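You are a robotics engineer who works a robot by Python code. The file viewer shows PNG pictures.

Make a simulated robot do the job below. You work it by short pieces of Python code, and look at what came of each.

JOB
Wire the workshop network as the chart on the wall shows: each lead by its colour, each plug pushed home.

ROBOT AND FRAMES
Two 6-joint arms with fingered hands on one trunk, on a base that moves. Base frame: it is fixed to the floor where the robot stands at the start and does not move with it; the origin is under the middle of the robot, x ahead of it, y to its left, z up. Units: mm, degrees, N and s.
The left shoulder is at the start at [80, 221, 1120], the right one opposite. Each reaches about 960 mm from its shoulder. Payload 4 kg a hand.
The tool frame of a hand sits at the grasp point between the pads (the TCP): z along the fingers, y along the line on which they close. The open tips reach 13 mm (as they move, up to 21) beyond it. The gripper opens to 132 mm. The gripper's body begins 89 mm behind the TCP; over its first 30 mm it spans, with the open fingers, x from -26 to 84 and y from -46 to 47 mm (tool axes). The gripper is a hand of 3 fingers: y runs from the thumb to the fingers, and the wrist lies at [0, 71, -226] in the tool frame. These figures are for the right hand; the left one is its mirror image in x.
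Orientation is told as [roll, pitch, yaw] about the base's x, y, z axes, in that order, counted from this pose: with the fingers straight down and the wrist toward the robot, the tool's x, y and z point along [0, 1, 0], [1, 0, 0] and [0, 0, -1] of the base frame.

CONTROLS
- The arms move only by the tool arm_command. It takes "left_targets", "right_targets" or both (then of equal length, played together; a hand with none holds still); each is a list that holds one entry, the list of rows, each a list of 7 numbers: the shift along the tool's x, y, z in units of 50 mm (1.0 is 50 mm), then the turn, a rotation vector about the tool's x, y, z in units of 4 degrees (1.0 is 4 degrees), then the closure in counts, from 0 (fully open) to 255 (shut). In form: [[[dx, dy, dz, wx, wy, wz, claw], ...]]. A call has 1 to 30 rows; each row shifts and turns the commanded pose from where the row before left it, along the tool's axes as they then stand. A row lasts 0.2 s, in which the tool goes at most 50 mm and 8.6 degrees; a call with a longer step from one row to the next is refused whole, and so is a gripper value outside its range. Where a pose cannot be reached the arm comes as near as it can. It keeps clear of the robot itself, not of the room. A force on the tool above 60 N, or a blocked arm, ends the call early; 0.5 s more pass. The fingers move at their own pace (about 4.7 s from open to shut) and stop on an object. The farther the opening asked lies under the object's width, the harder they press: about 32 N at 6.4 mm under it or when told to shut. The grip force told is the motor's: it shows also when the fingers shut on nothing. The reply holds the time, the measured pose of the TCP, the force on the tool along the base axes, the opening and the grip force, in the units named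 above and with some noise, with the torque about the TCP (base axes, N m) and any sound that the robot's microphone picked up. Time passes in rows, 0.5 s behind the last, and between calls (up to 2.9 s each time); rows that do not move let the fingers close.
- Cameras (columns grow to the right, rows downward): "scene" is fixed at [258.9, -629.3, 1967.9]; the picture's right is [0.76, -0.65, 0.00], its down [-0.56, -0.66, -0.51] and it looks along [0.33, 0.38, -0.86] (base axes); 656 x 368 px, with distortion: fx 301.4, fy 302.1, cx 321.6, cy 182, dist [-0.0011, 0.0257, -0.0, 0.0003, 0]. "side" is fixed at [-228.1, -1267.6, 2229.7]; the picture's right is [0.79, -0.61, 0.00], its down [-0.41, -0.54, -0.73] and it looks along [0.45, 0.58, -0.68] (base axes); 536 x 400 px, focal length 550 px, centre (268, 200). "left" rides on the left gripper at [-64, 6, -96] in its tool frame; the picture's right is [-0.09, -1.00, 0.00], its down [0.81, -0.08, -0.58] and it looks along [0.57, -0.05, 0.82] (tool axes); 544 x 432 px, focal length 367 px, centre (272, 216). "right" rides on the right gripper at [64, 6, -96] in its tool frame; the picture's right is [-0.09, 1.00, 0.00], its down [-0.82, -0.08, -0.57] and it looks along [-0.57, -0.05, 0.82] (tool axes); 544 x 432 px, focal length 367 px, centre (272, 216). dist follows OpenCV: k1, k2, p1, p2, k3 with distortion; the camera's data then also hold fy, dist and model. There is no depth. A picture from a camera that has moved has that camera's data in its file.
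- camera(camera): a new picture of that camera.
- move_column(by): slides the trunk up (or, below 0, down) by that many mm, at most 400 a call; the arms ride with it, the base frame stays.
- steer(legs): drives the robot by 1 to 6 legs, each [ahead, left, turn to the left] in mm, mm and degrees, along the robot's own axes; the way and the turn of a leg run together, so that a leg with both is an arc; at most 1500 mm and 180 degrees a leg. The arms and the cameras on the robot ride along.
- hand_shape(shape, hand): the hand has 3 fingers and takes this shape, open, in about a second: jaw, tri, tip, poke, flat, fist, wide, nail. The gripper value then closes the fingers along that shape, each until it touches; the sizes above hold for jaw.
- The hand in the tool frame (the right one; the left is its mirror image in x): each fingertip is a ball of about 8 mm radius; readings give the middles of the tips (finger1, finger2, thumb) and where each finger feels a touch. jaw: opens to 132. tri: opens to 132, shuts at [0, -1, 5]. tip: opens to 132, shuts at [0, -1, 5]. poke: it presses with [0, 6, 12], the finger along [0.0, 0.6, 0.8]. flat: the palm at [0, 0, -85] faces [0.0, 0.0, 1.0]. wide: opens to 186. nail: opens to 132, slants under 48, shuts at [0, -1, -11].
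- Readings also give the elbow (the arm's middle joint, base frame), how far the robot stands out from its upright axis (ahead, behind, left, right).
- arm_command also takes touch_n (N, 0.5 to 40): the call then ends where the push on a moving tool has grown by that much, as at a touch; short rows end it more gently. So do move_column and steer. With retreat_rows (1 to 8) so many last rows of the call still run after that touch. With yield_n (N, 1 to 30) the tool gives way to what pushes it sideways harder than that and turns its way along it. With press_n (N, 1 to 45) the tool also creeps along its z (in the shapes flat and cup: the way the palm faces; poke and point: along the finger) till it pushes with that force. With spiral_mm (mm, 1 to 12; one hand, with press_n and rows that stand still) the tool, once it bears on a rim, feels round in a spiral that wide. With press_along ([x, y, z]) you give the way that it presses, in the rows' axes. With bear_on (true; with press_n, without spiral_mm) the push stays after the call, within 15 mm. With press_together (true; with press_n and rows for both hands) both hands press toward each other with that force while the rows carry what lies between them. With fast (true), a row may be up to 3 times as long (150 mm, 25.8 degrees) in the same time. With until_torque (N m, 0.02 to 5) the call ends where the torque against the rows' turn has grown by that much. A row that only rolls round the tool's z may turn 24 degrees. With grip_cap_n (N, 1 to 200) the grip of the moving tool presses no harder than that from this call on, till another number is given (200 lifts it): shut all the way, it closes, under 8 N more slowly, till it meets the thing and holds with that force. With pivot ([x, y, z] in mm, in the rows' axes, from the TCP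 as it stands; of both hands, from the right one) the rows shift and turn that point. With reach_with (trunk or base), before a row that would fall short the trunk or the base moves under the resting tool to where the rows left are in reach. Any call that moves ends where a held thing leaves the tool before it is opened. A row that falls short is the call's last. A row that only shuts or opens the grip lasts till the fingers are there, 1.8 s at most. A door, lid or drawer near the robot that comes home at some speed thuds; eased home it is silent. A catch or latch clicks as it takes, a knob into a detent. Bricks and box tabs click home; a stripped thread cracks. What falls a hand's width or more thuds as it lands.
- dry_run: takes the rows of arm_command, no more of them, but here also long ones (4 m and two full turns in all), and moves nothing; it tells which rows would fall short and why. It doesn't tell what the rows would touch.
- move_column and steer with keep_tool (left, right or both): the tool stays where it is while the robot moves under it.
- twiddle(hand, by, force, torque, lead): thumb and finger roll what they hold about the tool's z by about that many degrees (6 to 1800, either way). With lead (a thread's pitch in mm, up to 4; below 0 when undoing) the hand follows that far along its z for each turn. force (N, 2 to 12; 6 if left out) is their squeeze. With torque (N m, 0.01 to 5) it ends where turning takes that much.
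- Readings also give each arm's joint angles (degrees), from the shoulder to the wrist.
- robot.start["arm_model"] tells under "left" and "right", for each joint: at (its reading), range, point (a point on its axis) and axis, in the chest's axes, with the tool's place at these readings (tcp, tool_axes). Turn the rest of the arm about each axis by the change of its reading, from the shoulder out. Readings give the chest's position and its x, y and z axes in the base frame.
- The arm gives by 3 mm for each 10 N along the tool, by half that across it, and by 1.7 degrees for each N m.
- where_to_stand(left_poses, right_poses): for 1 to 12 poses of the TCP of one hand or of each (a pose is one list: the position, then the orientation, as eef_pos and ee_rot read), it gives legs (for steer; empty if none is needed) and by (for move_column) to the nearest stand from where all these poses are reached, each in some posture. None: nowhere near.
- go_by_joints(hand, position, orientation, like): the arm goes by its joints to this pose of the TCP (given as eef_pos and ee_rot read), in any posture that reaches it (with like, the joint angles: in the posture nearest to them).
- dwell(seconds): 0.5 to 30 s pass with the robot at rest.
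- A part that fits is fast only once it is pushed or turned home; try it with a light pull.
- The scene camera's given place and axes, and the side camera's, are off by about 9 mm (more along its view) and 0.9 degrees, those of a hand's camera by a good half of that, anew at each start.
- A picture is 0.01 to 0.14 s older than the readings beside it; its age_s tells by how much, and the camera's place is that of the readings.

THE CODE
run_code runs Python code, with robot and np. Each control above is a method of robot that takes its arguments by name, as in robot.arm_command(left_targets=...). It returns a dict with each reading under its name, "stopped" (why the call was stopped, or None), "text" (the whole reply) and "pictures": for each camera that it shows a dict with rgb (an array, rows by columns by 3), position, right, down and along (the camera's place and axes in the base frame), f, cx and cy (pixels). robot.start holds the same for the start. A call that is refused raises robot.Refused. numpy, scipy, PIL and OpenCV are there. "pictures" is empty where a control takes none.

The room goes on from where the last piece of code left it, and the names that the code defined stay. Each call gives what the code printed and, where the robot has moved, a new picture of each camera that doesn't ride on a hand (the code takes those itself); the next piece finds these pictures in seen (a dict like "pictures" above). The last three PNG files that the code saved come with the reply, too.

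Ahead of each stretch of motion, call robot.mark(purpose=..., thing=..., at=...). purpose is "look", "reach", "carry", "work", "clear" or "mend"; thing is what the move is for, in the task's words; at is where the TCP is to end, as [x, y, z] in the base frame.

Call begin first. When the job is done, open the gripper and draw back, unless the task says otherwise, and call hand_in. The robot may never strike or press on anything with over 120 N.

Request:
begin()

```text
The code runs in /workdir/runs/start0.
time: 0.0
left_eef_pos: [533.6, 687.0, 729.3]
left_ee_rot: [21.4, -19.5, -3.8]
left_contact_force: [0.4, 0.4, -0.1]
left_wrist_torque: [0.01, 0.01, 0.01]
left_width: 132.1
left_gripper_force: 0.1
left_shape: jaw
left_fingertips: [[-12.5, 74.8, 5.7], [12.0, 73.8, 4.5], [0.0, -74.8, 4.1]]
left_joint angles: [41.0, 37.2, 0.0, 77.6, -30.4, -115.3, -47.0]
left_elbow: [275.6, 388.7, 847.1]
right_eef_pos: [248.0, -231.2, 1181.4]
right_ee_rot: [-0.1, 0.1, 0.0]
right_contact_force: [0.5, 0.5, -0.4]
right_wrist_torque: [0.03, 0.0, 0.02]
right_width: 131.9
right_gripper_force: 0.0
right_shape: jaw
right_fingertips: [[12.2, 74.7, 4.8], [-12.3, 74.2, 4.4], [0.3, -74.3, 4.3]]
right_joint angles: [2.9, 80.3, 0.0, 130.1, 2.0, 109.7, -1.6]
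right_elbow: [455.8, -237.8, 1094.4]
trunk travel left (down, up): [-372.0, 468.0]
robot x, y, heading: [-0.7, -1.9, -0.2]
stands out: [616.0, 290.0, 706.0, 295.0]
chest position: [3.3, 1.2, 1119.9]
chest axes: [[1.0, 0.0, -0.0029], [0.0, 1.0, -0.001], [0.0029, 0.001, 1.0]]
at 0 s; pictures: scene, side
```

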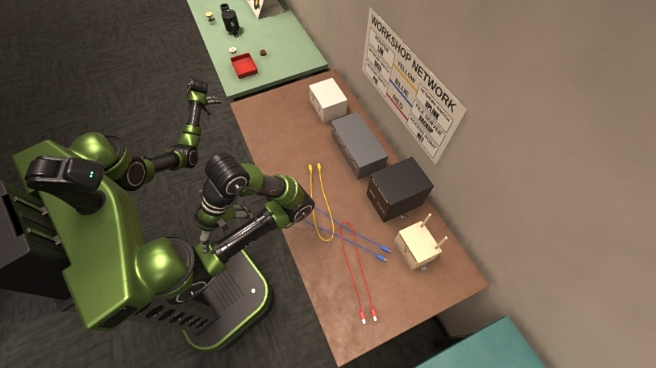

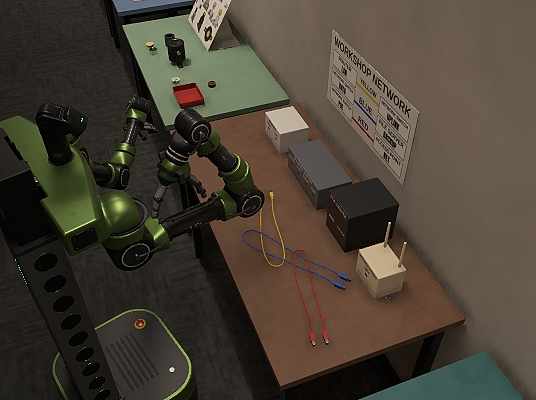

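```python
from PIL import Image
import cv2
print(robot.start.keys())
for k,v in robot.start.items():
    if k not in('pictures','text'): print(k,v)
P={}
for c in ['scene','side','left','right']:
    r=robot.camera(camera=c)
    p=r['pictures'][c]; P[c]=p
    print(c,{k:v for k,v in p.items() if k!='rgb'})
def save(im,name,s=1,box=None):
    I=Image.fromarray(np.asarray(im).astype(np.uint8))
    if box: I=I.crop(box)
    I=I.resize((int(I.width*s),int(I.height*s)),Image.LANCZOS); I.save(name)
save(P['scene']['rgb'],'a.png',5,(345,0,485,175))
save(P['left']['rgb'],'b.png',2)
save(P['right']['rgb'],'c.png',2)
```

```text
dict_keys(['stopped', 'text', 'time', 'left_eef_pos', 'left_ee_rot', 'left_contact_force', 'left_wrist_torque', 'left_width', 'left_gripper_force', 'left_shape', 'left_fingertips', 'left_joint angles', 'left_elbow', 'right_eef_pos', 'right_ee_rot', 'right_contact_force', 'right_wrist_torque', 'right_width', 'right_gripper_force', 'right_shape', 'right_fingertips', 'right_joint angles', 'right_elbow', 'trunk travel left (down, up)', 'robot x, y, heading', 'stands out', 'chest position', 'chest axes', 'pictures', 'arm_model'])
stopped None
time 0.0
left_eef_pos [533.6, 687.0, 729.3]
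left_ee_rot [21.4, -19.5, -3.8]
left_contact_force [0.4, 0.4, -0.1]
left_wrist_torque [0.01, 0.01, 0.01]
left_width 132.1
left_gripper_force 0.1
left_shape jaw
left_fingertips [[-12.5, 74.8, 5.7], [12.0, 73.8, 4.5], [0.0, -74.8, 4.1]]
left_joint angles [41.0, 37.2, 0.0, 77.6, -30.4, -115.3, -47.0]
left_elbow [275.6, 388.7, 847.1]
right_eef_pos [248.0, -231.2, 1181.4]
right_ee_rot [-0.1, 0.1, 0.0]
right_contact_force [0.5, 0.5, -0.4]
right_wrist_torque [0.03, 0.0, 0.02]
right_width 131.9
right_gripper_force 0.0
right_shape jaw
right_fingertips [[12.2, 74.7, 4.8], [-12.3, 74.2, 4.4], [0.3, -74.3, 4.3]]
right_joint angles [2.9, 80.3, 0.0, 130.1, 2.0, 109.7, -1.6]
right_elbow [455.8, -237.8, 1094.4]
trunk travel left (down, up) [-372.0, 468.0]
robot x, y, heading [-0.7, -1.9, -0.2]
stands out [616.0, 290.0, 706.0, 295.0]
chest position [3.3, 1.2, 1119.9]
chest axes [[1.0, 0.0, -0.0029], [0.0, 1.0, -0.001], [0.0029, 0.001, 1.0]]
arm_model {'left': {'at': [40.99, 37.22, 0.0, 77.57, -30.35, -115.31, -46.97], 'range': [[-107.0, 107.0], [-66.0, 124.0], [0.0, 0.0], [2.0, 147.0], [-164.0, 164.0], [-115.0, 115.0], [-172.0, 172.0]], 'point': [[76.5, 219.6, 104.2], [76.8, 219.7, 0.6], [128.4, 264.4, -88.8], [271.6, 388.6, -274.3], [358.6, 464.2, -262.6], [517.6, 602.6, -164.4], [493.6, 624.0, -226.6]], 'axis': [[-0.0029, -0.001, 1.0], [0.6559, -0.7548, 0.0011], [0.0, 0.0, 0.0], [0.6559, -0.7548, 0.0011], [-0.684, -0.5951, -0.422], [0.7273, -0.5119, -0.4572], [0.3431, -0.3058, 0.8882]], 'slides': [False, False, False, False, False, False, False], 'tcp': [527.9, 685.1, -385.7], 'tool_axes': [[-0.0618, 0.9361, 0.3462], [0.9385, -0.0635, 0.3394], [0.3397, 0.3458, -0.8747]]}, 'right': {'at': [2.91, 80.32, 0.0, 130.13, 1.98, 109.67, -1.57], 'range': [[-107.0, 107.0], [-66.0, 124.0], [0.0, 0.0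], [2.0, 147.0], [-164.0, 164.0], [-115.0, 115.0], [-172.0, 172.0]], 'point': [[76.5, -222.0, 103.7], [76.8, -221.9, 0.1], [187.6, -227.6, -18.5], [452.4, -241.0, -24.4], [429.3, -240.0, 89.1], [311.0, -234.2, 289.2], [266.3, -234.1, 235.4]], 'axis': [[0.0029, 0.001, -1.0], [-0.0508, -0.9987, -0.0011], [0.0, 0.0, 0.0], [-0.0508, -0.9987, -0.0011], [-0.5086, 0.0249, 0.8606], [-0.0211, -0.9996, 0.0165], [-0.6392, 0.0008, -0.769]], 'slides': [False, False, False, False, False, False, False], 'tcp': [241.4, -234.0, 63.3], 'tool_axes': [[0.0, 1.0, 0.001], [1.0, 0.0, 0.0046], [0.0046, 0.001, -1.0]]}}
scene {'position': array([ 258.9, -629.3, 1967.9]), 'right': array([ 0.7595, -0.6505,  0.    ]), 'down': array([-0.5614, -0.6555, -0.5052]), 'along': array([ 0.3286,  0.3837, -0.863 ]), 'f': 301.4, 'cx': 321.6, 'cy': 182.0, 'fy': 302.1, 'dist': array([-0.0011,  0.0257, -0.    ,  0.0003,  0.    ]), 'model': 'radial', 'age_s': 0.088}
side {'position': array([ -228.1, -1267.6,  2229.7]), 'right': array([ 0.7939, -0.608 ,  0.    ]), 'down': array([-0.4126, -0.5388, -0.7344]), 'along': array([ 0.4465,  0.5831, -0.6787]), 'f': 549.5, 'cx': 268.0, 'cy': 200.0, 'age_s': 0.096}
left {'position': array([509. , 594.9, 792.6]), 'right': array([-0.9312, -0.0251, -0.3637]), 'down': array([-0.3119,  0.571 ,  0.7593]), 'along': array([ 0.1886,  0.8206, -0.5395]), 'f': 367.4, 'cx': 272.0, 'cy': 216.0, 'age_s': 0.084}
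right {'position': array([ 253.9, -167.5, 1278.3]), 'right': array([ 0.9959, -0.091 , -0.0011]), 'down': array([-0.0739, -0.8145,  0.5754]), 'along': array([-0.0533, -0.5729, -0.8179]), 'f': 367.4, 'cx': 272.0, 'cy': 216.0, 'age_s': 0.071}
at 0 s; pictures: a.png, b.png, c.png
```

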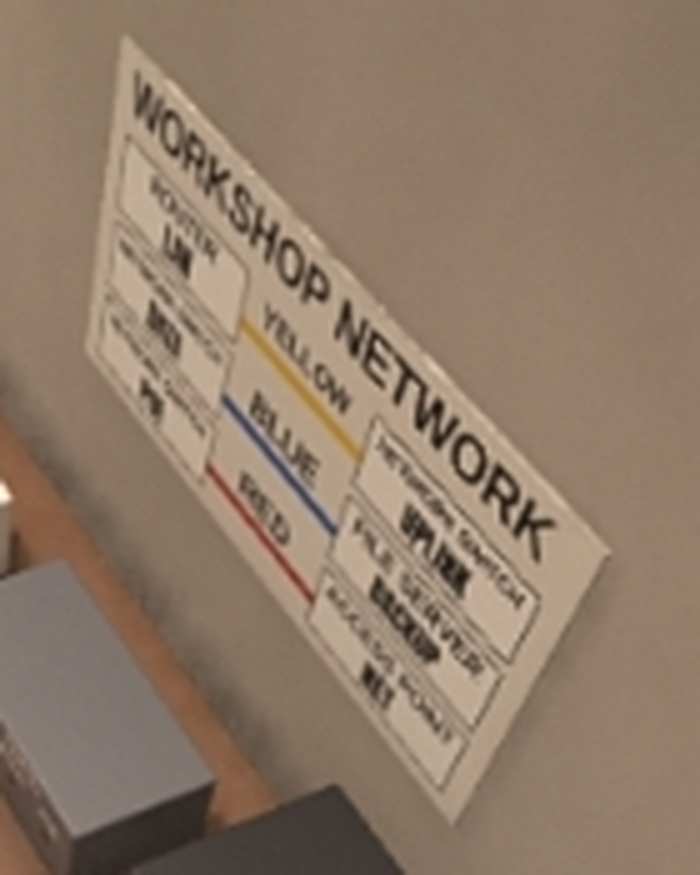

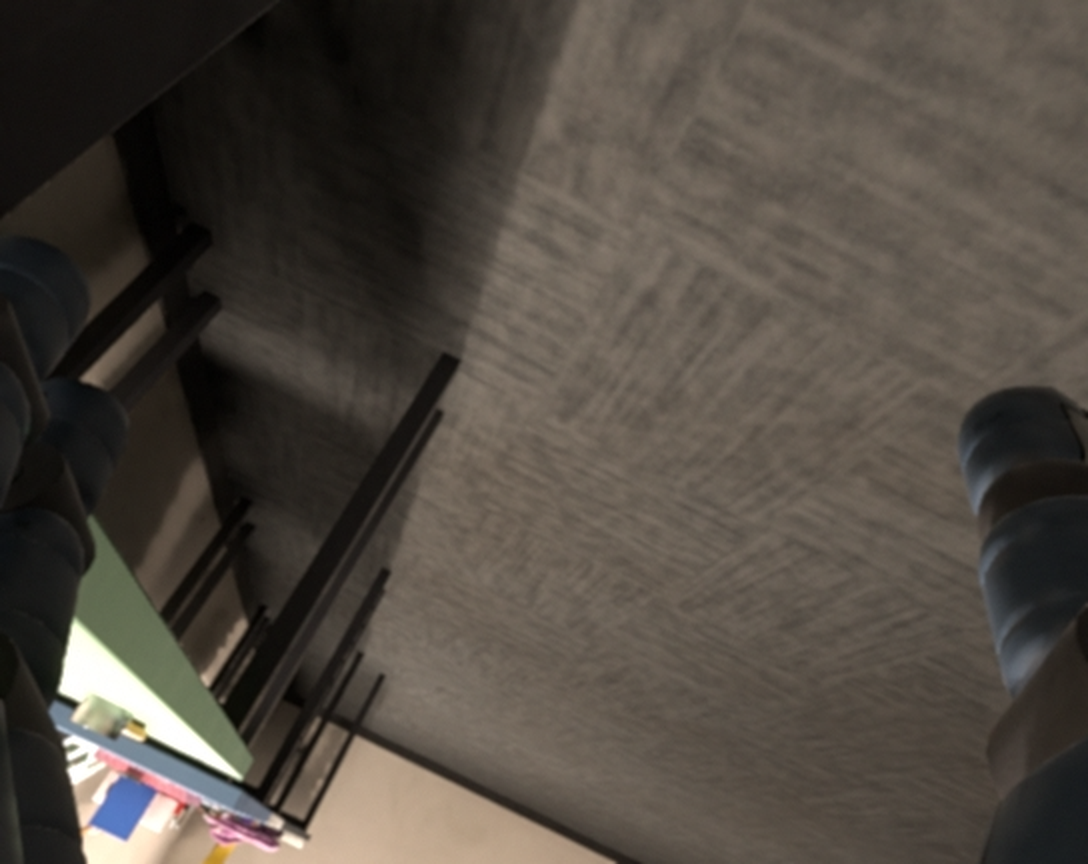

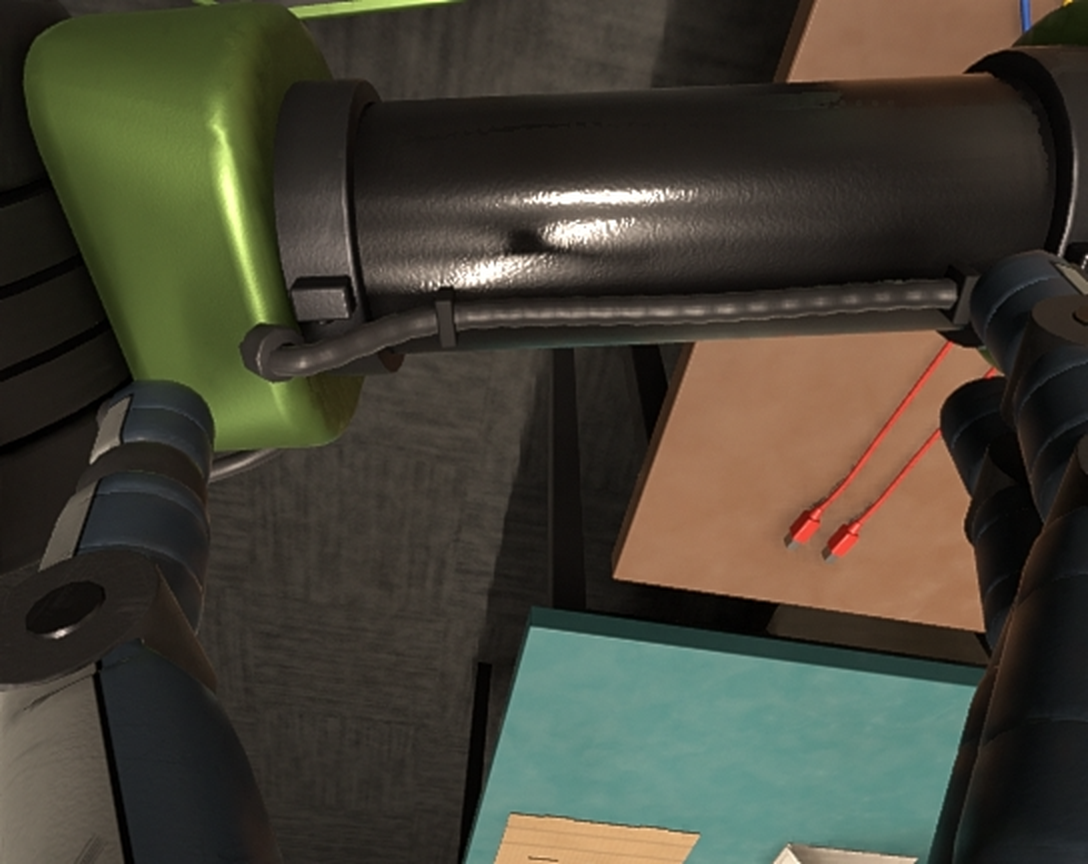

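```python
def grab(c,n=4):
    ims=[]
    for i in range(n):
        r=robot.camera(camera=c); p=r['pictures'][c]; ims.append(p['rgb'].astype(float))
    p=dict(p); p['rgb']=np.mean(ims,0); p['r']=r
    return p
S=grab('scene',8); D=grab('side',8)
print(S['r']['time'])
save(S['rgb'],'a.png',4,(220,60,500,368))
save(D['rgb'],'b.png',4,(190,90,480,400))
save(D['rgb'],'c.png',6,(320,20,430,200))
```

```text
Traceback (most recent call last):
  File "code2", line 9, in <module>
    print(S['r']['time'])
          ~~~~~~^^^^^^^^
KeyError: 'time'
at 0 s; pictures: none, as the robot has not moved
```

```python
print(S['r'].keys(), S['r']['text'])
save(S['rgb'],'a.png',4,(220,60,500,368))
save(D['rgb'],'b.png',4,(190,90,480,400))
save(D['rgb'],'c.png',6,(320,20,430,200))
```

```text
dict_keys(['stopped', 'text', 'taken', 'pictures']) taken
at 0 s; pictures: a.png, b.png, c.png
```

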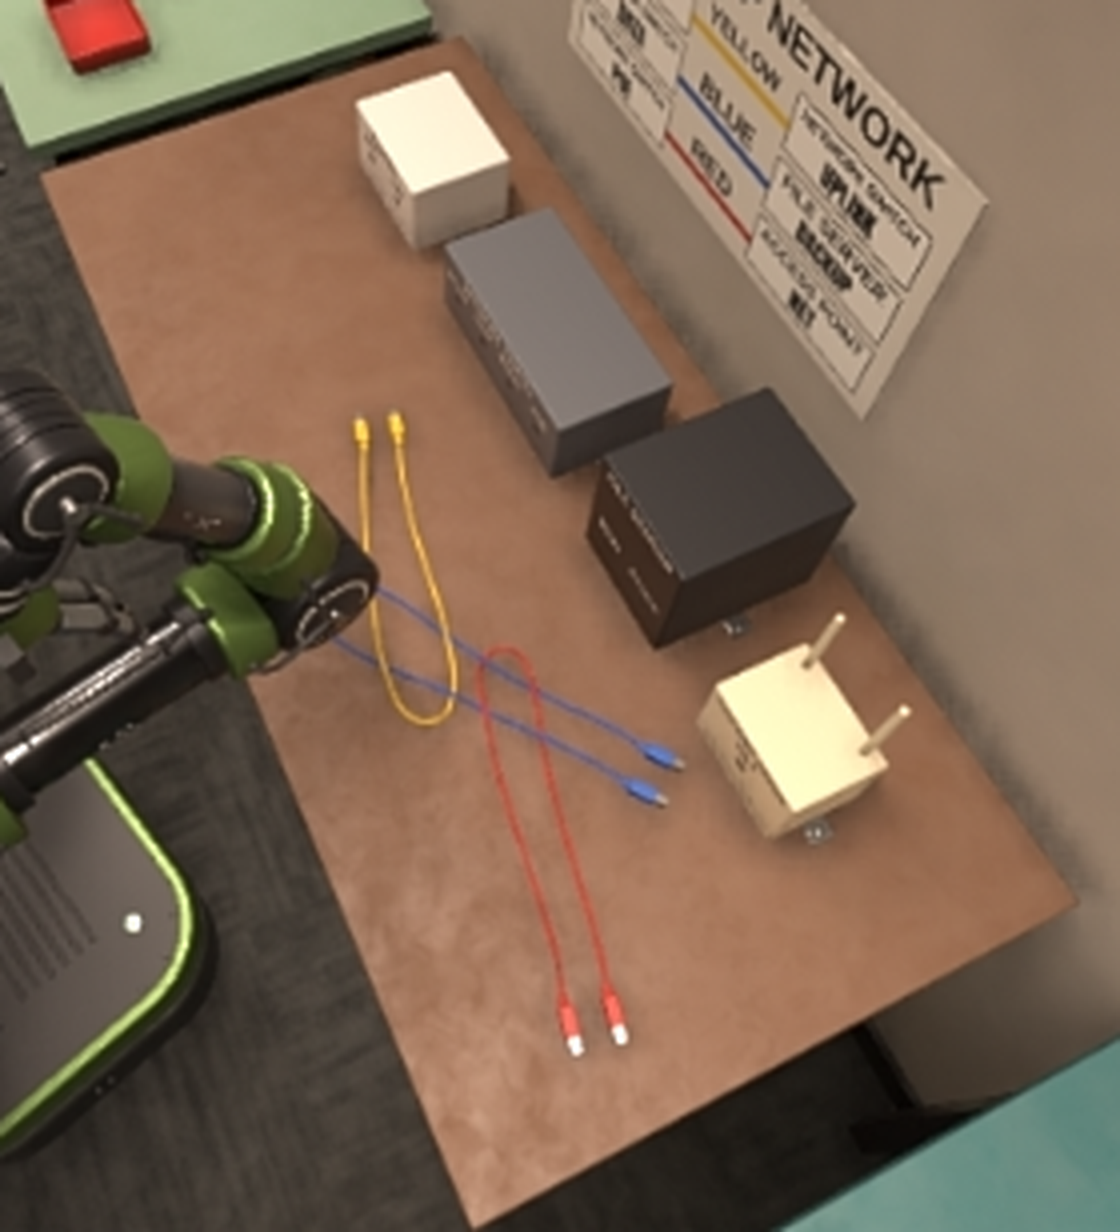

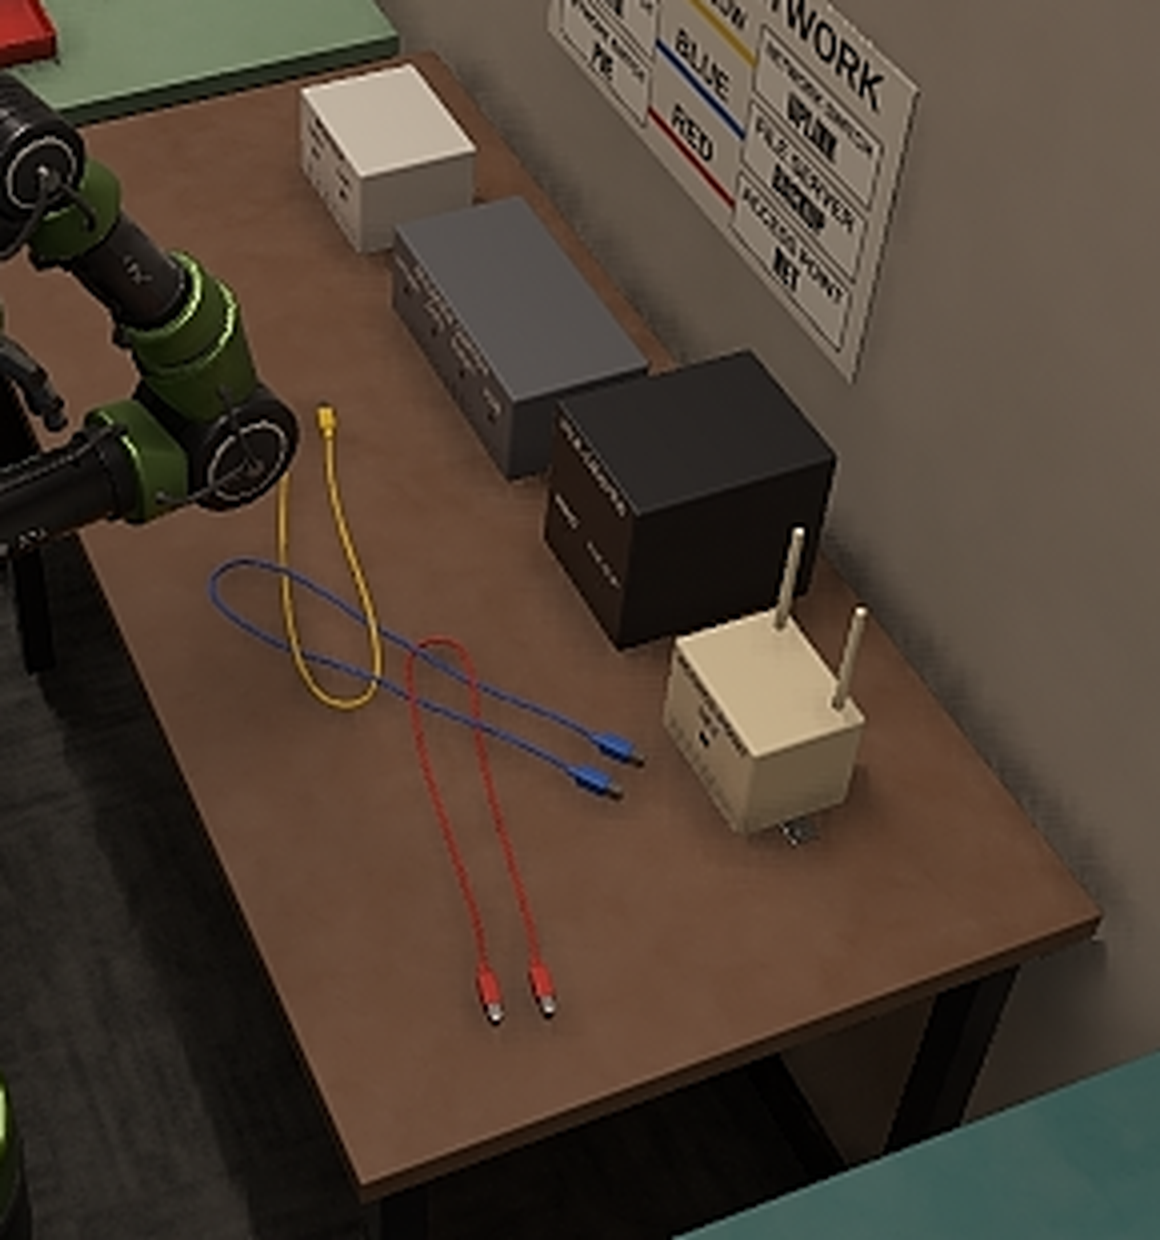

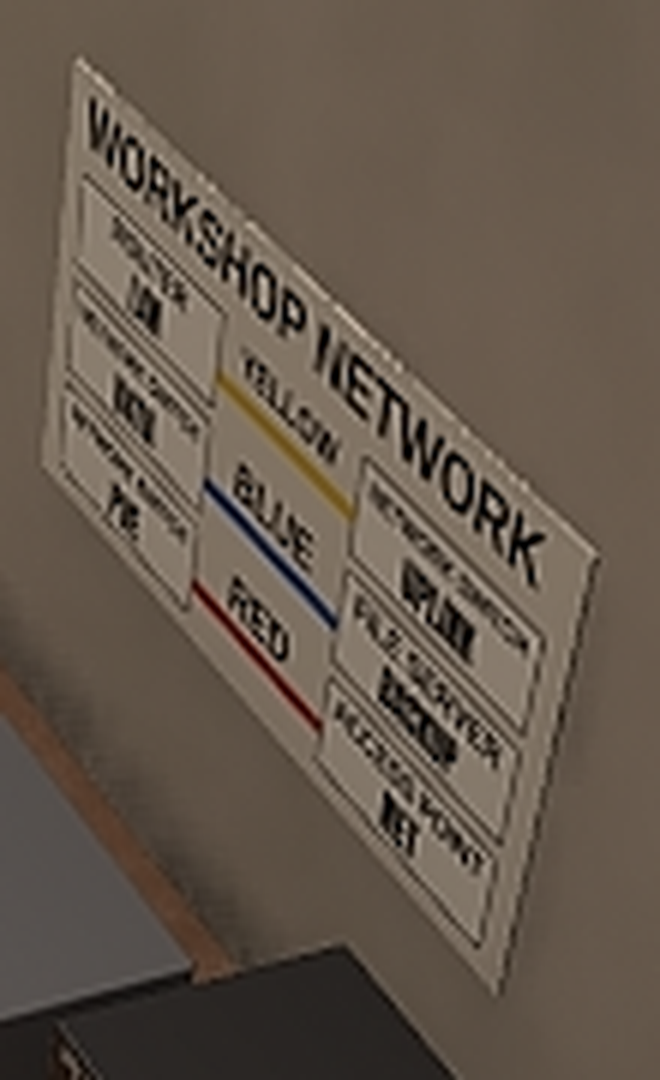

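```python
from scipy.spatial.transform import Rotation as Rot
np.set_printoptions(precision=2,suppress=True,linewidth=160)
def ray(p,u,v):
    f=p['f'];fy=p.get('fy',f)
    if 'dist' in p:
        K=np.array([[f,0,p['cx']],[0,fy,p['cy']],[0,0,1.]])
        x,y=cv2.undistortPoints(np.array([[[u,v]]],float),K,np.array(p['dist'],float))[0,0]
    else: x,y=(u-p['cx'])/f,(v-p['cy'])/fy
    d=p['right']*x+p['down']*y+p['along']
    return np.array(p['position'],float),d/np.linalg.norm(d)
def proj(p,X):
    X=np.atleast_2d(X)-p['position']
    c=np.stack([X@p['right'],X@p['down'],X@p['along']],1)
    x=c[:,0]/c[:,2];y=c[:,1]/c[:,2]
    if 'dist' in p:
        k1,k2,p1,p2,k3=p['dist'];r2=x*x+y*y;s=1+k1*r2+k2*r2*r2+k3*r2**3
        x,y=x*s+2*p1*x*y+p2*(r2+2*x*x),y*s+p1*(r2+2*y*y)+2*p2*x*y
    return np.stack([x*p['f']+p['cx'],y*p.get('fy',p['f'])+p['cy']],1)
def tri(rays):
    A=np.zeros((3,3));b=np.zeros(3)
    for o,d in rays:
        M=np.eye(3)-np.outer(d,d);A+=M;b+=M@o
    X=np.linalg.solve(A,b)
    return X,[round(float(np.linalg.norm(np.cross(X-o,d))),1) for o,d in rays]
def onz(p,u,v,z):
    o,d=ray(p,u,v);return o+d*(z-o[2])/d[2]
sa=lambda u,v:(220+u/4,60+v/4)
sb=lambda u,v:(190+u/4,90+v/4)
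pairs={'table near right':((474,1226),(364,1188)),'table far right':((1078,903),(1101,914)),'table far left':((463,38),(433,50)),
'red1':((570,1020),(488,988)),'red2':((613,1010),(541,980)),'blue1':((641,790),(594,780)),'blue2':((657,756),(617,747)),'yel2':((397,427),(325,420)),
'router top fl':((357,103),(301,91)),'router top fr':((412,195),(361,175)),'router top br':((509,160),(475,149)),'router top bl':((450,72),(411,66)),'router bot fr':((419,248),(361,251)),
'sw top fl':((446,245),(396,226)),'sw top fr':((554,435),(513,402)),'sw top br':((672,384),(650,363)),'sw top bl':((551,208),(519,197)),'sw bot fr':((554,476),(511,478)),
'fs top fl':((603,456),(557,402)),'fs top fr':((683,579),(637,514)),'fs top br':((855,505),(836,456)),'fs top bl':((767,388),(748,351)),'fs bot fr':((659,646),(621,650)),'fs bot fl':((587,535),(545,535)),
'ap top fl':((714,686),(675,640)),'ap top fr':((791,812),(755,755)),'ap top br':((887,765),(864,717)),'ap bot fr':((772,838),(745,832)),'ap bot fl':((698,722),(664,720))}
for k,(a,b) in pairs.items():
    print(k,*tri([ray(S,*sa(*a)),ray(D,*sb(*b))]))
R=P['right']
print(tri([ray(S,*sa(570,1020)),ray(D,*sb(488,988)),ray(R,805/2,527/2)]))
print(tri([ray(S,*sa(613,1010)),ray(D,*sb(541,980)),ray(R,844/2,539/2)]))
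print(tri([ray(S,*sa(474,1226)),ray(D,*sb(364,1188)),ray(R,616/2,579/2)]))
```

```text
table near right [ 281.35 -676.25  793.4 ] [8.4, 8.4]
table far right [ 870.47 -848.97  813.23] [9.7, 9.7]
table far left [1222.72  384.12  824.71] [6.8, 6.8]
red1 [ 446.82 -616.7   818.28] [9.0, 9.0]
red2 [ 481.34 -635.95  820.38] [8.3, 8.3]
blue1 [ 644.4  -516.9   814.23] [7.1, 7.1]
blue2 [ 680.1  -504.53  817.6 ] [6.3, 6.3]
yel2 [732.55 -47.1  821.16] [8.3, 8.3]
router top fl [974.23 311.27 905.51] [6.5, 6.5]
router top fr [914.67 134.66 923.17] [5.4, 5.4]
router top br [1039.86  103.33  920.22] [6.3, 6.3]
router top bl [1092.3   269.32  913.53] [7.0, 7.0]
router bot fr [924.22 137.82 820.92] [9.5, 9.5]
sw top fl [900.13  59.01 911.71] [6.3, 6.3]
sw top fr [ 811.81 -212.29  918.74] [4.1, 4.1]
sw top br [ 949.57 -247.33  918.36] [5.9, 5.9]
sw top bl [1025.86   17.6   916.68] [7.4, 7.4]
sw bot fr [ 825.91 -208.5   814.56] [7.6, 7.6]
fs top fl [ 797.43 -283.09  977.81] [6.2, 6.2]
fs top fr [ 759.11 -422.83  976.3 ] [6.7, 6.7]
fs top br [ 933.11 -477.19  983.8 ] [7.0, 7.0]
fs top bl [ 976.55 -334.38  978.8 ] [6.7, 6.7]
fs bot fr [ 767.42 -422.93  806.78] [9.7, 9.7]
fs bot fl [ 799.02 -286.07  818.1 ] [8.1, 8.1]
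ap top fl [ 732.93 -503.25  912.45] [6.5, 6.5]
ap top fr [ 697.06 -625.77  913.59] [5.9, 5.9]
ap top br [ 789.59 -653.25  919.16] [7.6, 7.6]
ap bot fr [ 703.58 -629.2   816.69] [7.7, 7.7]
ap bot fl [ 735.28 -506.06  814.71] [8.4, 8.4]
(array([ 444.64, -615.73,  811.93]), [12.2, 6.8, 7.8])
(array([ 480.37, -634.46,  811.  ]), [11.5, 6.6, 7.8])
(array([ 278.4 , -677.05,  797.51]), [10.4, 6.6, 4.3])
at 0 s; pictures: none, as the robot has not moved
```

```python
th=np.radians(-16.1)
U=np.array([np.cos(th),np.sin(th),0]);V=np.array([-np.sin(th),np.cos(th),0]);Z=np.array([0,0,1.])
T=np.stack([U,V,Z],1)
def W(u,v,z): return T@np.array([u,v,z],float)
def Tb(X): return np.asarray(X)@T
def rect(p,o,ex,ey,w,h,s):
    gx,gy=np.meshgrid(np.arange(int(w*s))/s,np.arange(int(h*s))/s)
    X=o+gx[...,None]*ex+gy[...,None]*ey
    uv=proj(p,X.reshape(-1,3)).reshape(gx.shape+(2,)).astype(np.float32)-0.5
    return cv2.remap(p['rgb'].astype(np.float32),uv[...,0],uv[...,1],cv2.INTER_CUBIC).clip(0,255)
a=rect(S,W(845,620,1000),-V,-Z,1080,220,1.5);b=rect(D,W(845,620,1000),-V,-Z,1080,220,1.5)
save(np.vstack([a,(b*1.5).clip(0,255)]),'a.png')
a=rect(S,W(1075,620,1400),-V,-Z,900,500,1.2);b=rect(D,W(1075,620,1400),-V,-Z,900,500,1.2)
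save(np.vstack([a,(b*1.5).clip(0,255)]),'b.png')
a=rect(S,W(900,400,812),-V,-U,1000,480,1.4);b=rect(D,W(900,400,812),-V,-U,1000,480,1.4)
save(np.vstack([a,(b*1.5).clip(0,255)]),'c.png')
```

```text
at 0 s; pictures: a.png, b.png, c.png
```

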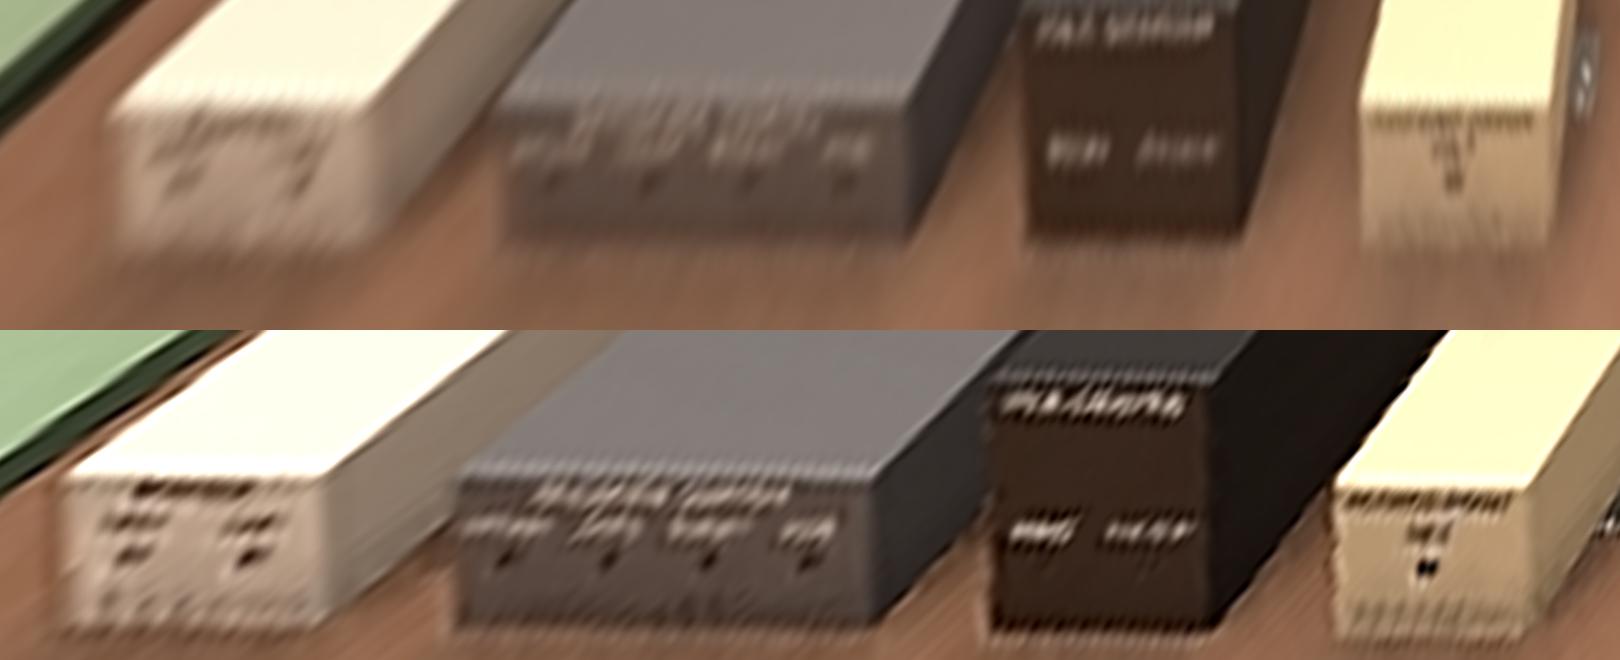

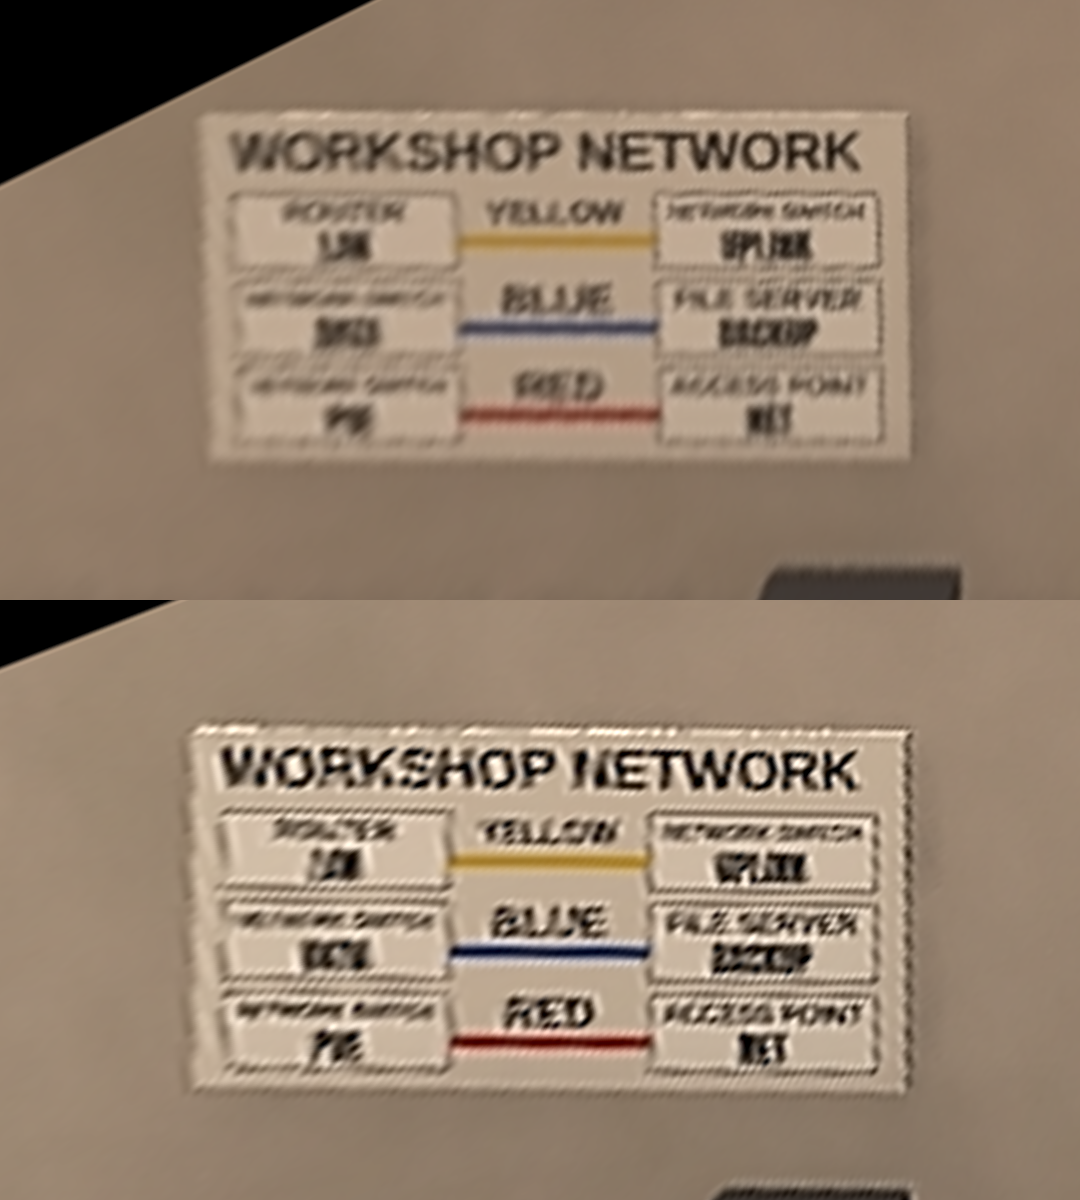

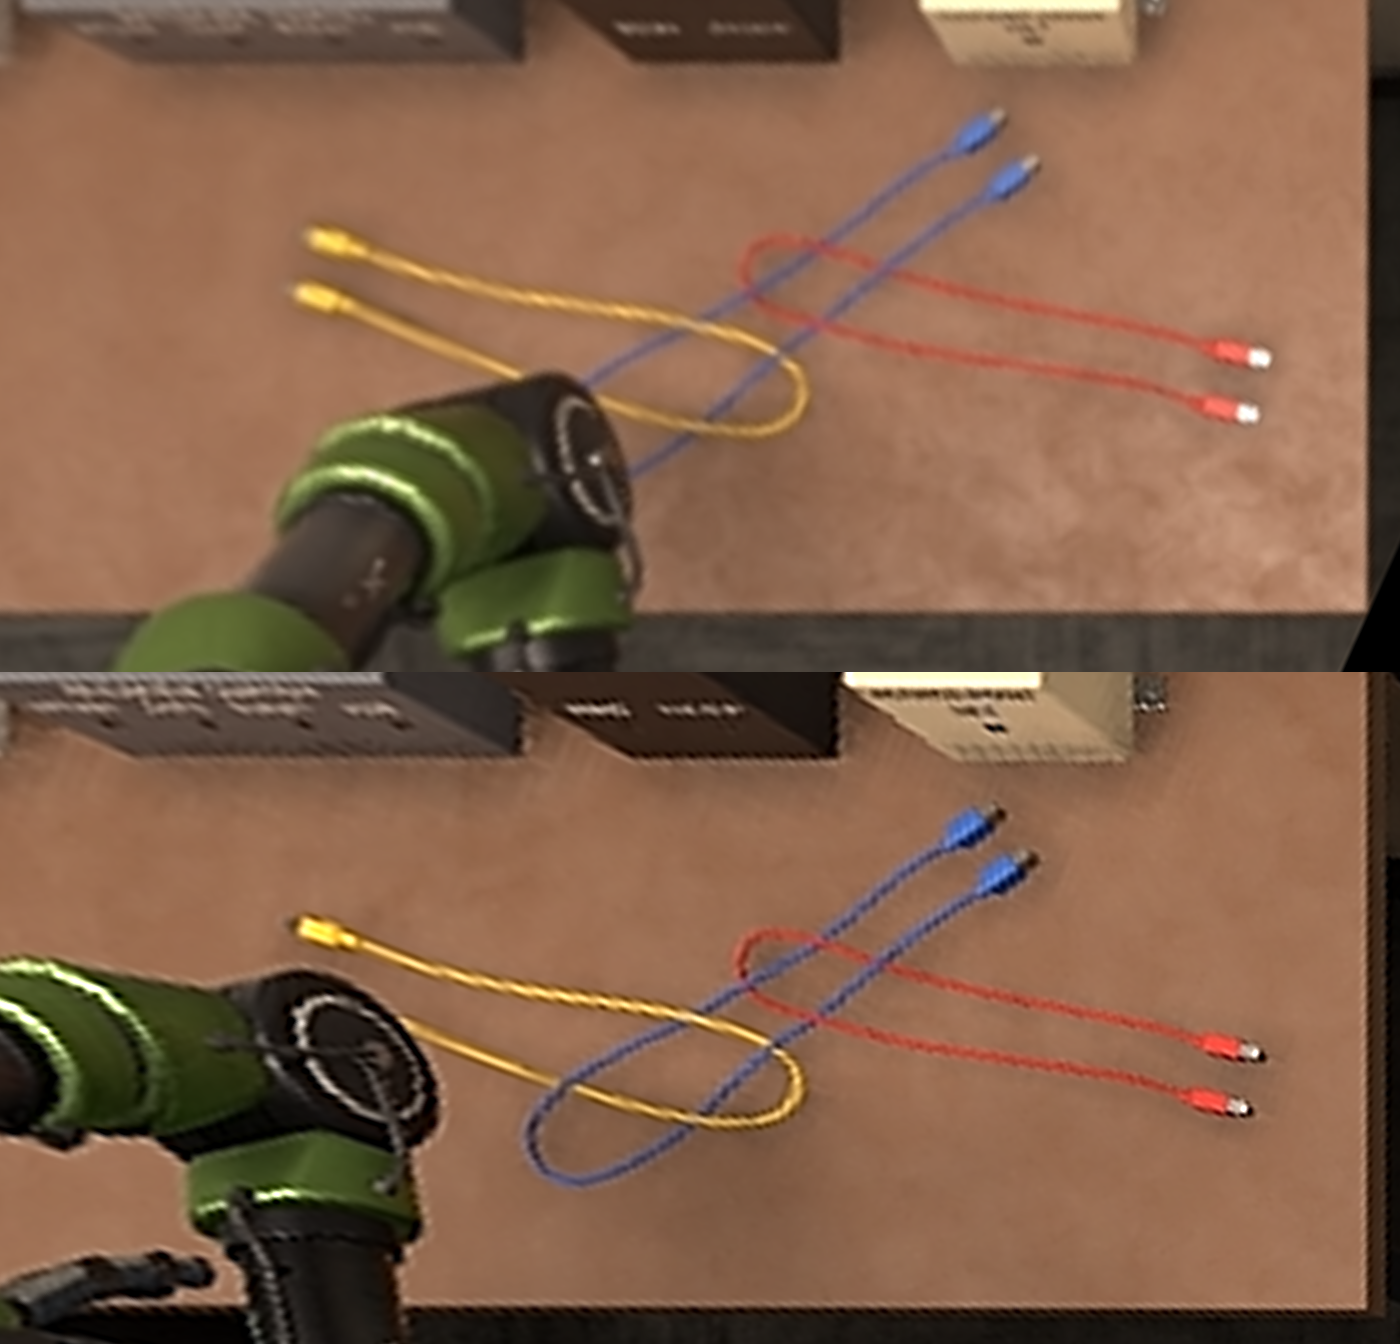

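```python
Rr=grab('right',8)
save(Rr['rgb'],'a.png',14,(380,240,450,295))
AM=robot.start['arm_model']
R0=np.array([[0,1,0],[1,0,0],[0,0,-1.]]).T
def rpy2R(r): return Rot.from_euler('xyz',r,degrees=True).as_matrix()@R0
def R2rpy(R): return Rot.from_matrix(R@R0.T).as_euler('xyz',degrees=True)
print(rpy2R(robot.start['left_ee_rot']).T, AM['left']['tool_axes'])
def rod(a,t):
    K=np.array([[0,-a[2],a[1]],[a[2],0,-a[0]],[-a[1],a[0],0]]);return np.eye(3)+np.sin(t)*K+(1-np.cos(t))*K@K
JI=[0,1,3,4,5,6]
MM={h:dict(at=np.array(AM[h]['at']),pt=np.array(AM[h]['point']),ax=[np.array(a)/(np.linalg.norm(a) or 1) for a in AM[h]['axis']],tcp=np.array(AM[h]['tcp']),R=np.array(AM[h]['tool_axes']).T,rg=np.array(AM[h]['range'])) for h in AM}
def fk(h,q):
    m=MM[h];R=np.eye(3);t=np.zeros(3);pts=[];axs=[]
    for i in JI:
        pts.append(R@m['pt'][i]+t);axs.append(R@m['ax'][i])
        Ri=rod(m['ax'][i],np.radians(q[i]-m['at'][i]))
        t=t+R@(m['pt'][i]-Ri@m['pt'][i]);R=R@Ri
    return R@m['tcp']+t,R@m['R'],np.array(pts),np.array(axs)
def ik(h,p,R,q0,it=60):
    q=np.array(q0,float);rg=MM[h]['rg']
    for k in range(it):
        pp,RR,pts,axs=fk(h,q)
        e=np.r_[(p-pp)/300,Rot.from_matrix(R@RR.T).as_rotvec()]
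        if np.linalg.norm(e)<1e-4:break
        J=np.vstack([np.cross(axs,pp-pts).T/300,axs.T])
        dq=np.linalg.solve(J.T@J+1e-3*np.eye(6),J.T@e)
        dq*=min(1,0.4/np.abs(dq).max())
        q[JI]+=np.degrees(dq);q=np.clip(q,rg[:,0],rg[:,1])
    return q,np.linalg.norm(e)
def margin(h,q):
    rg=MM[h]['rg'];return np.minimum(q-rg[:,0],rg[:,1]-q)[JI].min()
for h in AM:
    print(h,fk(h,np.zeros(7)))
```

```text
[[-0.06  0.94  0.34]
 [ 0.94 -0.06  0.33]
 [ 0.33  0.34 -0.88]] [[-0.0618, 0.9361, 0.3462], [0.9385, -0.0635, 0.3394], [0.3397, 0.3458, -0.8747]]
left (array([ 170.42,  220.75, -934.31]), array([[-0.  ,  0.76,  0.65],
       [ 1.  , -0.  ,  0.  ],
       [ 0.  ,  0.65, -0.76]]), array([[  76.5 ,  219.6 ,  104.2 ],
       [  76.8 ,  219.7 ,    0.6 ],
       [ 115.85,  220.11, -374.26],
       [  78.15,  220.21, -483.8 ],
       [  78.89,  220.56, -716.35],
       [  79.11,  220.6 , -786.37]]), array([[-0., -0.,  1.],
       [-0., -1., -0.],
       [-0., -1., -0.],
       [-0., -0.,  1.],
       [-0., -1., -0.],
       [-0., -0.,  1.]]))
right (array([ 170.56, -221.1 , -934.78]), array([[-0.  ,  0.76,  0.65],
       [ 1.  , -0.  ,  0.  ],
       [ 0.  ,  0.65, -0.76]]), array([[  76.5 , -222.  ,  103.7 ],
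       [  76.8 , -221.9 ,    0.1 ],
       [ 115.91, -221.57, -374.75],
       [  78.32, -221.51, -484.31],
       [  79.03, -221.28, -716.84],
       [  79.26, -221.17, -786.78]]), array([[ 0.,  0., -1.],
       [-0., -1., -0.],
       [-0., -1., -0.],
       [ 0.,  0., -1.],
       [-0., -1., -0.],
       [ 0.,  0., -1.]]))
at 0 s; pictures: a.png
```

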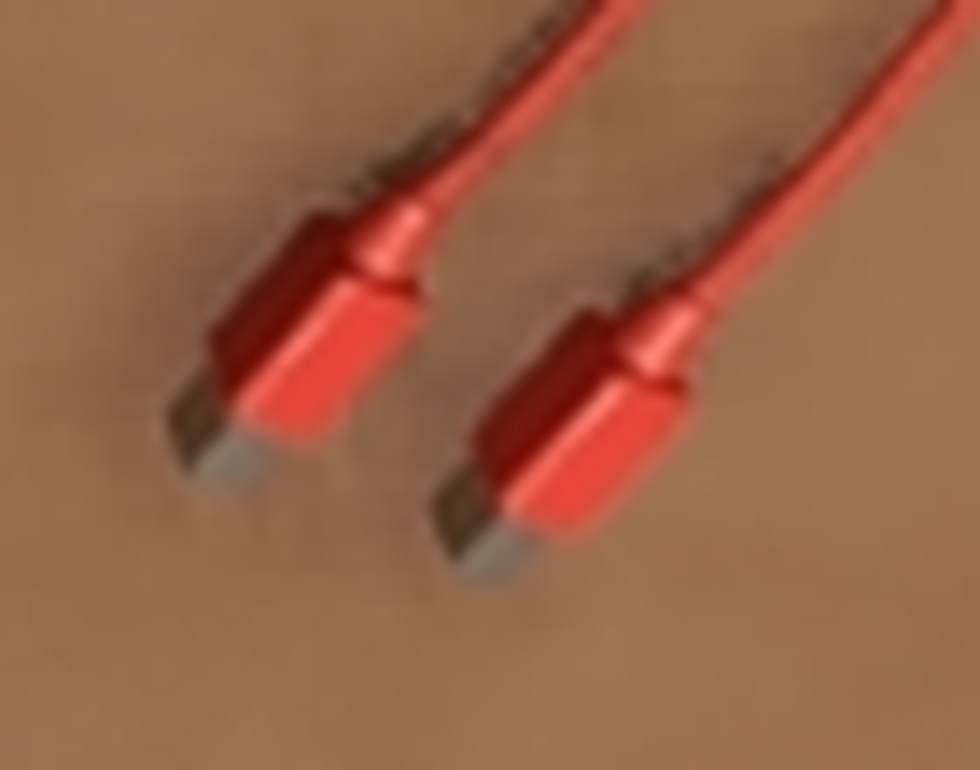

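```python
def Rplug(h,ang,tilt=12):
    # ang: plug direction in table frame (deg, 0 = toward the devices)
    a=np.radians(ang);t=np.radians(tilt)
    d=np.cos(a)*U+np.sin(a)*V
    z=-Z*np.cos(t)+d*np.sin(t); f=d*np.cos(t)+Z*np.sin(t)
    x=f if h=='left' else -f
    return np.stack([x,np.cross(z,x),z],1)
poses={'left':[((688,175,825),72),((700,480,900),0),((822,515,865),0),((822,435,865),0),((730,165,825),77),((822,265,865),0),((760,265,950),0)],
'right':[((795,-290,825),-52),((822,-155,865),0),((770,-320,825),-52),((740,200,900),0),((822,200,865),0),((610,-465,825),-102),((822,68,865),0),((650,-475,825),-102),((822,-340,865),0)]}
def test(ub,vb,hd,dz,verbose=False):
    c=W(ub,vb,1120+dz);Rc=rod(Z,np.radians(hd));out=[]
    for h in poses:
        q=np.array(AM[h]['at'],float);p0,Ra,_,_=fk(h,q)
        for (pp,ang) in poses[h]:
            p1=Rc.T@(W(*pp)-c);R1=Rc.T@Rplug(h,ang)
            rv=Rot.from_matrix(Ra.T@R1).as_rotvec();em=0
            for s in np.linspace(0,1,9)[1:]:
                q,e=ik(h,p0+(p1-p0)*s,Ra@Rot.from_rotvec(rv*s).as_matrix(),q);em=max(em,e)
            p0,Ra=p1,R1
            out.append(margin(h,q) if e<1e-3 else -e*300)
            if verbose: print(h,pp,ang,q.round(0),round(e,3),round(em,3),'elbow',Tb(c+Rc@fk(h,q)[2][2]).round(0))
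    return min(out)
for ub in (150,200,250):
  for vb in (50,100):
    print(ub,vb,[round(test(ub,vb,-16,dz)) for dz in (100,170,240,310)])
test(200,90,-16,220,True)
for a,b in [((244,66),(188,95)),((229,14),(175,42)),((228,96),(165,125)),((327,64),(289,99))]:
    X,e=tri([ray(S,*a),ray(D,*b)]);print(Tb(X),e)
```

```text
150 50 [-383, -1226, -174, -1397]
150 100 [-406, -282, -167, -62]
200 50 [-430, -344, -217, -1443]
200 100 [-460, -350, -213, -1349]
250 50 [-470, -407, -253, -139]
250 100 [-507, -427, -251, -135]
left (688, 175, 825) 72 [ -25.   21.    0.   91.  -10. -115.    3.] 0.833 0.857 elbow [ 430.  241. 1003.]
left (700, 480, 900) 0 [  15.    6.    0.  116.  -36.  -97. -113.] 0.0 0.801 elbow [353. 330. 972.]
left (822, 515, 865) 0 [  15.   23.    0.   86.  -35.  -87. -106.] 0.0 0.0 elbow [ 451.  357. 1010.]
left (822, 435, 865) 0 [   6.   20.    0.   90.  -38.  -93. -100.] 0.0 0.0 elbow [ 443.  328. 1003.]
left (730, 165, 825) 77 [ -22.   28.    0.   77.   -5. -115.   10.] 0.695 0.695 elbow [ 472.  230. 1028.]
left (822, 265, 865) 0 [ -13.   22.    0.   87.  -43. -104.  -85.] 0.0 0.663 elbow [ 449.  270. 1008.]
left (760, 265, 950) 0 [ -15.   18.    0.  108.  -48. -115.  -97.] 0.047 0.047 elbow [426. 271. 997.]
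right (795, -290, 825) -52 [  8.  27.   0.  72. 140. 115. 125.] 0.042 0.96 elbow [ 482. -161. 1025.]
right (822, -155, 865) 0 [ -5.  20.   0.  90. 138. 100.  88.] 0.0 0.005 elbow [ 443. -116. 1002.]
right (770, -320, 825) -52 [ 12.  24.   0.  78. 139. 115. 121.] 0.023 0.023 elbow [ 461. -170. 1013.]
right (740, 200, 900) 0 [-44.  34.   0.  74. 137. 115. 119.] 0.186 0.261 elbow [ 451.   37. 1051.]
right (822, 200, 865) 0 [-39.  46.   0.  46. 141. 108. 126.] 0.0 0.149 elbow [ 508.   55. 1108.]
right (610, -465, 825) -102 [ 36.  21.   0.  84. 145. 115. 143.] 0.433 0.513 elbow [ 417. -230. 1004.]
right (822, 68, 865) 0 [-28.  31.   0.  73. 137. 110. 110.] 0.0 0.441 elbow [ 476.  -24. 1038.]
right (650, -475, 825) -102 [ 34.  27.   0.  74. 148. 115. 147.] 0.378 0.399 elbow [ 448. -247. 1025.]
right (822, -340, 865) 0 [ 16.  23.   0.  86. 145.  86.  74.] 0.0 0.28 elbow [ 452. -180. 1010.]
[614.59 997.6  793.91] [8.0, 8.0]
[ 663.44 1416.24  863.03] [7.9, 7.9]
[463.34 853.67 748.82] [10.8, 10.8]
[1080.56  846.03  758.82] [5.6, 5.6]
at 0 s; pictures: none, as the robot has not moved
```

```python
def ikbest(h,p,R,sgn=None):
    best=None
    for q5,q6 in [(0,-80),(90,-80),(-90,-80),(0,80),(140,80),(-140,80)]:
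        if sgn and np.sign(q6)!=sgn: continue
        for q7 in (-110,110):
            q,e=ik(h,p,R,[0,25,0,60,q5,q6,q7],it=25)
            m=margin(h,q) if e<1e-3 else -e*100
            if best is None or m>best[0]: best=(m,q)
            if m>0 and sgn: return best
    return best
import time;t0=time.time()
Y=poses['left'];BR=poses['right']
def test2(h,L,ub,vb,hd,dz,sgn=None,verbose=False):
    c=W(ub,vb,1120+dz);Rc=rod(Z,np.radians(hd));o=[]
    for pp,ang in L:
        m,q=ikbest(h,Rc.T@(W(*pp)-c),Rc.T@Rplug(h,ang),sgn);o.append(round(m))
        if verbose: print(pp,ang,q.round(0),round(m))
    return o
for ub,vb,dz in [(250,100,400),(300,100,400),(300,100,460),(330,50,460)]:
    print(ub,vb,dz,test2('left',Y,ub,vb,-16,dz),test2('right',BR,ub,vb,-16,dz))
print(time.time()-t0)
print('right for yellow');test2('right',Y,200,350,-16,300,None,True)
print('left for br');test2('left',BR,200,-200,-16,300,None,True)
```

```text
250 100 400 [-2, 42, 50, 43, 5, 29, 15] [23, 36, 23, 10, -6, 10, 24, 14, 52]
300 100 400 [-9, 41, 49, 42, -2, 26, 13] [19, 34, 21, 4, 22, 10, 19, 11, 51]
300 100 460 [9, 52, 58, 50, 15, 35, 20] [31, 42, 31, 15, -9, 22, 29, 23, 60]
330 50 460 [6, 52, 62, 54, 8, 37, 24] [24, 36, 26, 15, -12, 17, 25, 18, 55]
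2.7916758060455322
right for yellow
(688, 175, 825) 72 [  -4.   -8.    0.  105.   -7.  -56. -152.] 20
(700, 480, 900) 0 [-48.  30.   0.  67. 142. 115. 131.] -6
(822, 515, 865) 0 [-42.  52.   0.  25. -34. -97. -41.] -12
(822, 435, 865) 0 [-37.  46.   0.  33. 142.  97. 133.] 18
(730, 165, 825) 77 [  -1.   -1.    0.   98.   -0.  -55. -162.] 10
(822, 265, 865) 0 [-23.  25.   0.  69. 139.  99. 112.] 16
(760, 265, 950) 0 [-25.  18.   0.  94. 135. 114. 101.] 1
left for br
(795, -290, 825) -52 [-36.  26.   0.  62. -38. -69. -93.] 46
(822, -155, 865) 0 [ -26.   28.    0.   64.  -41. -100.  -64.] 15
(770, -320, 825) -52 [-40.  25.   0.  62. -39. -71. -90.] 44
(740, 200, 900) 0 [  15.    8.    0.   99.  -36.  -85. -104.] 30
(822, 200, 865) 0 [ 12.  20.   0.  76. -37. -78. -96.] 37
(610, -465, 825) -102 [ -57.   20.    0.   71.  -24.  -56. -123.] 49
(822, 68, 865) 0 [ -3.  18.   0.  79. -40. -88. -85.] 27
(650, -475, 825) -102 [ -54.   26.    0.   62.  -23.  -52. -125.] 47
(822, -340, 865) 0 [-41.  51.   0.  26. 145.  96. 138.] -7
at 0 s; pictures: none, as the robot has not moved
```

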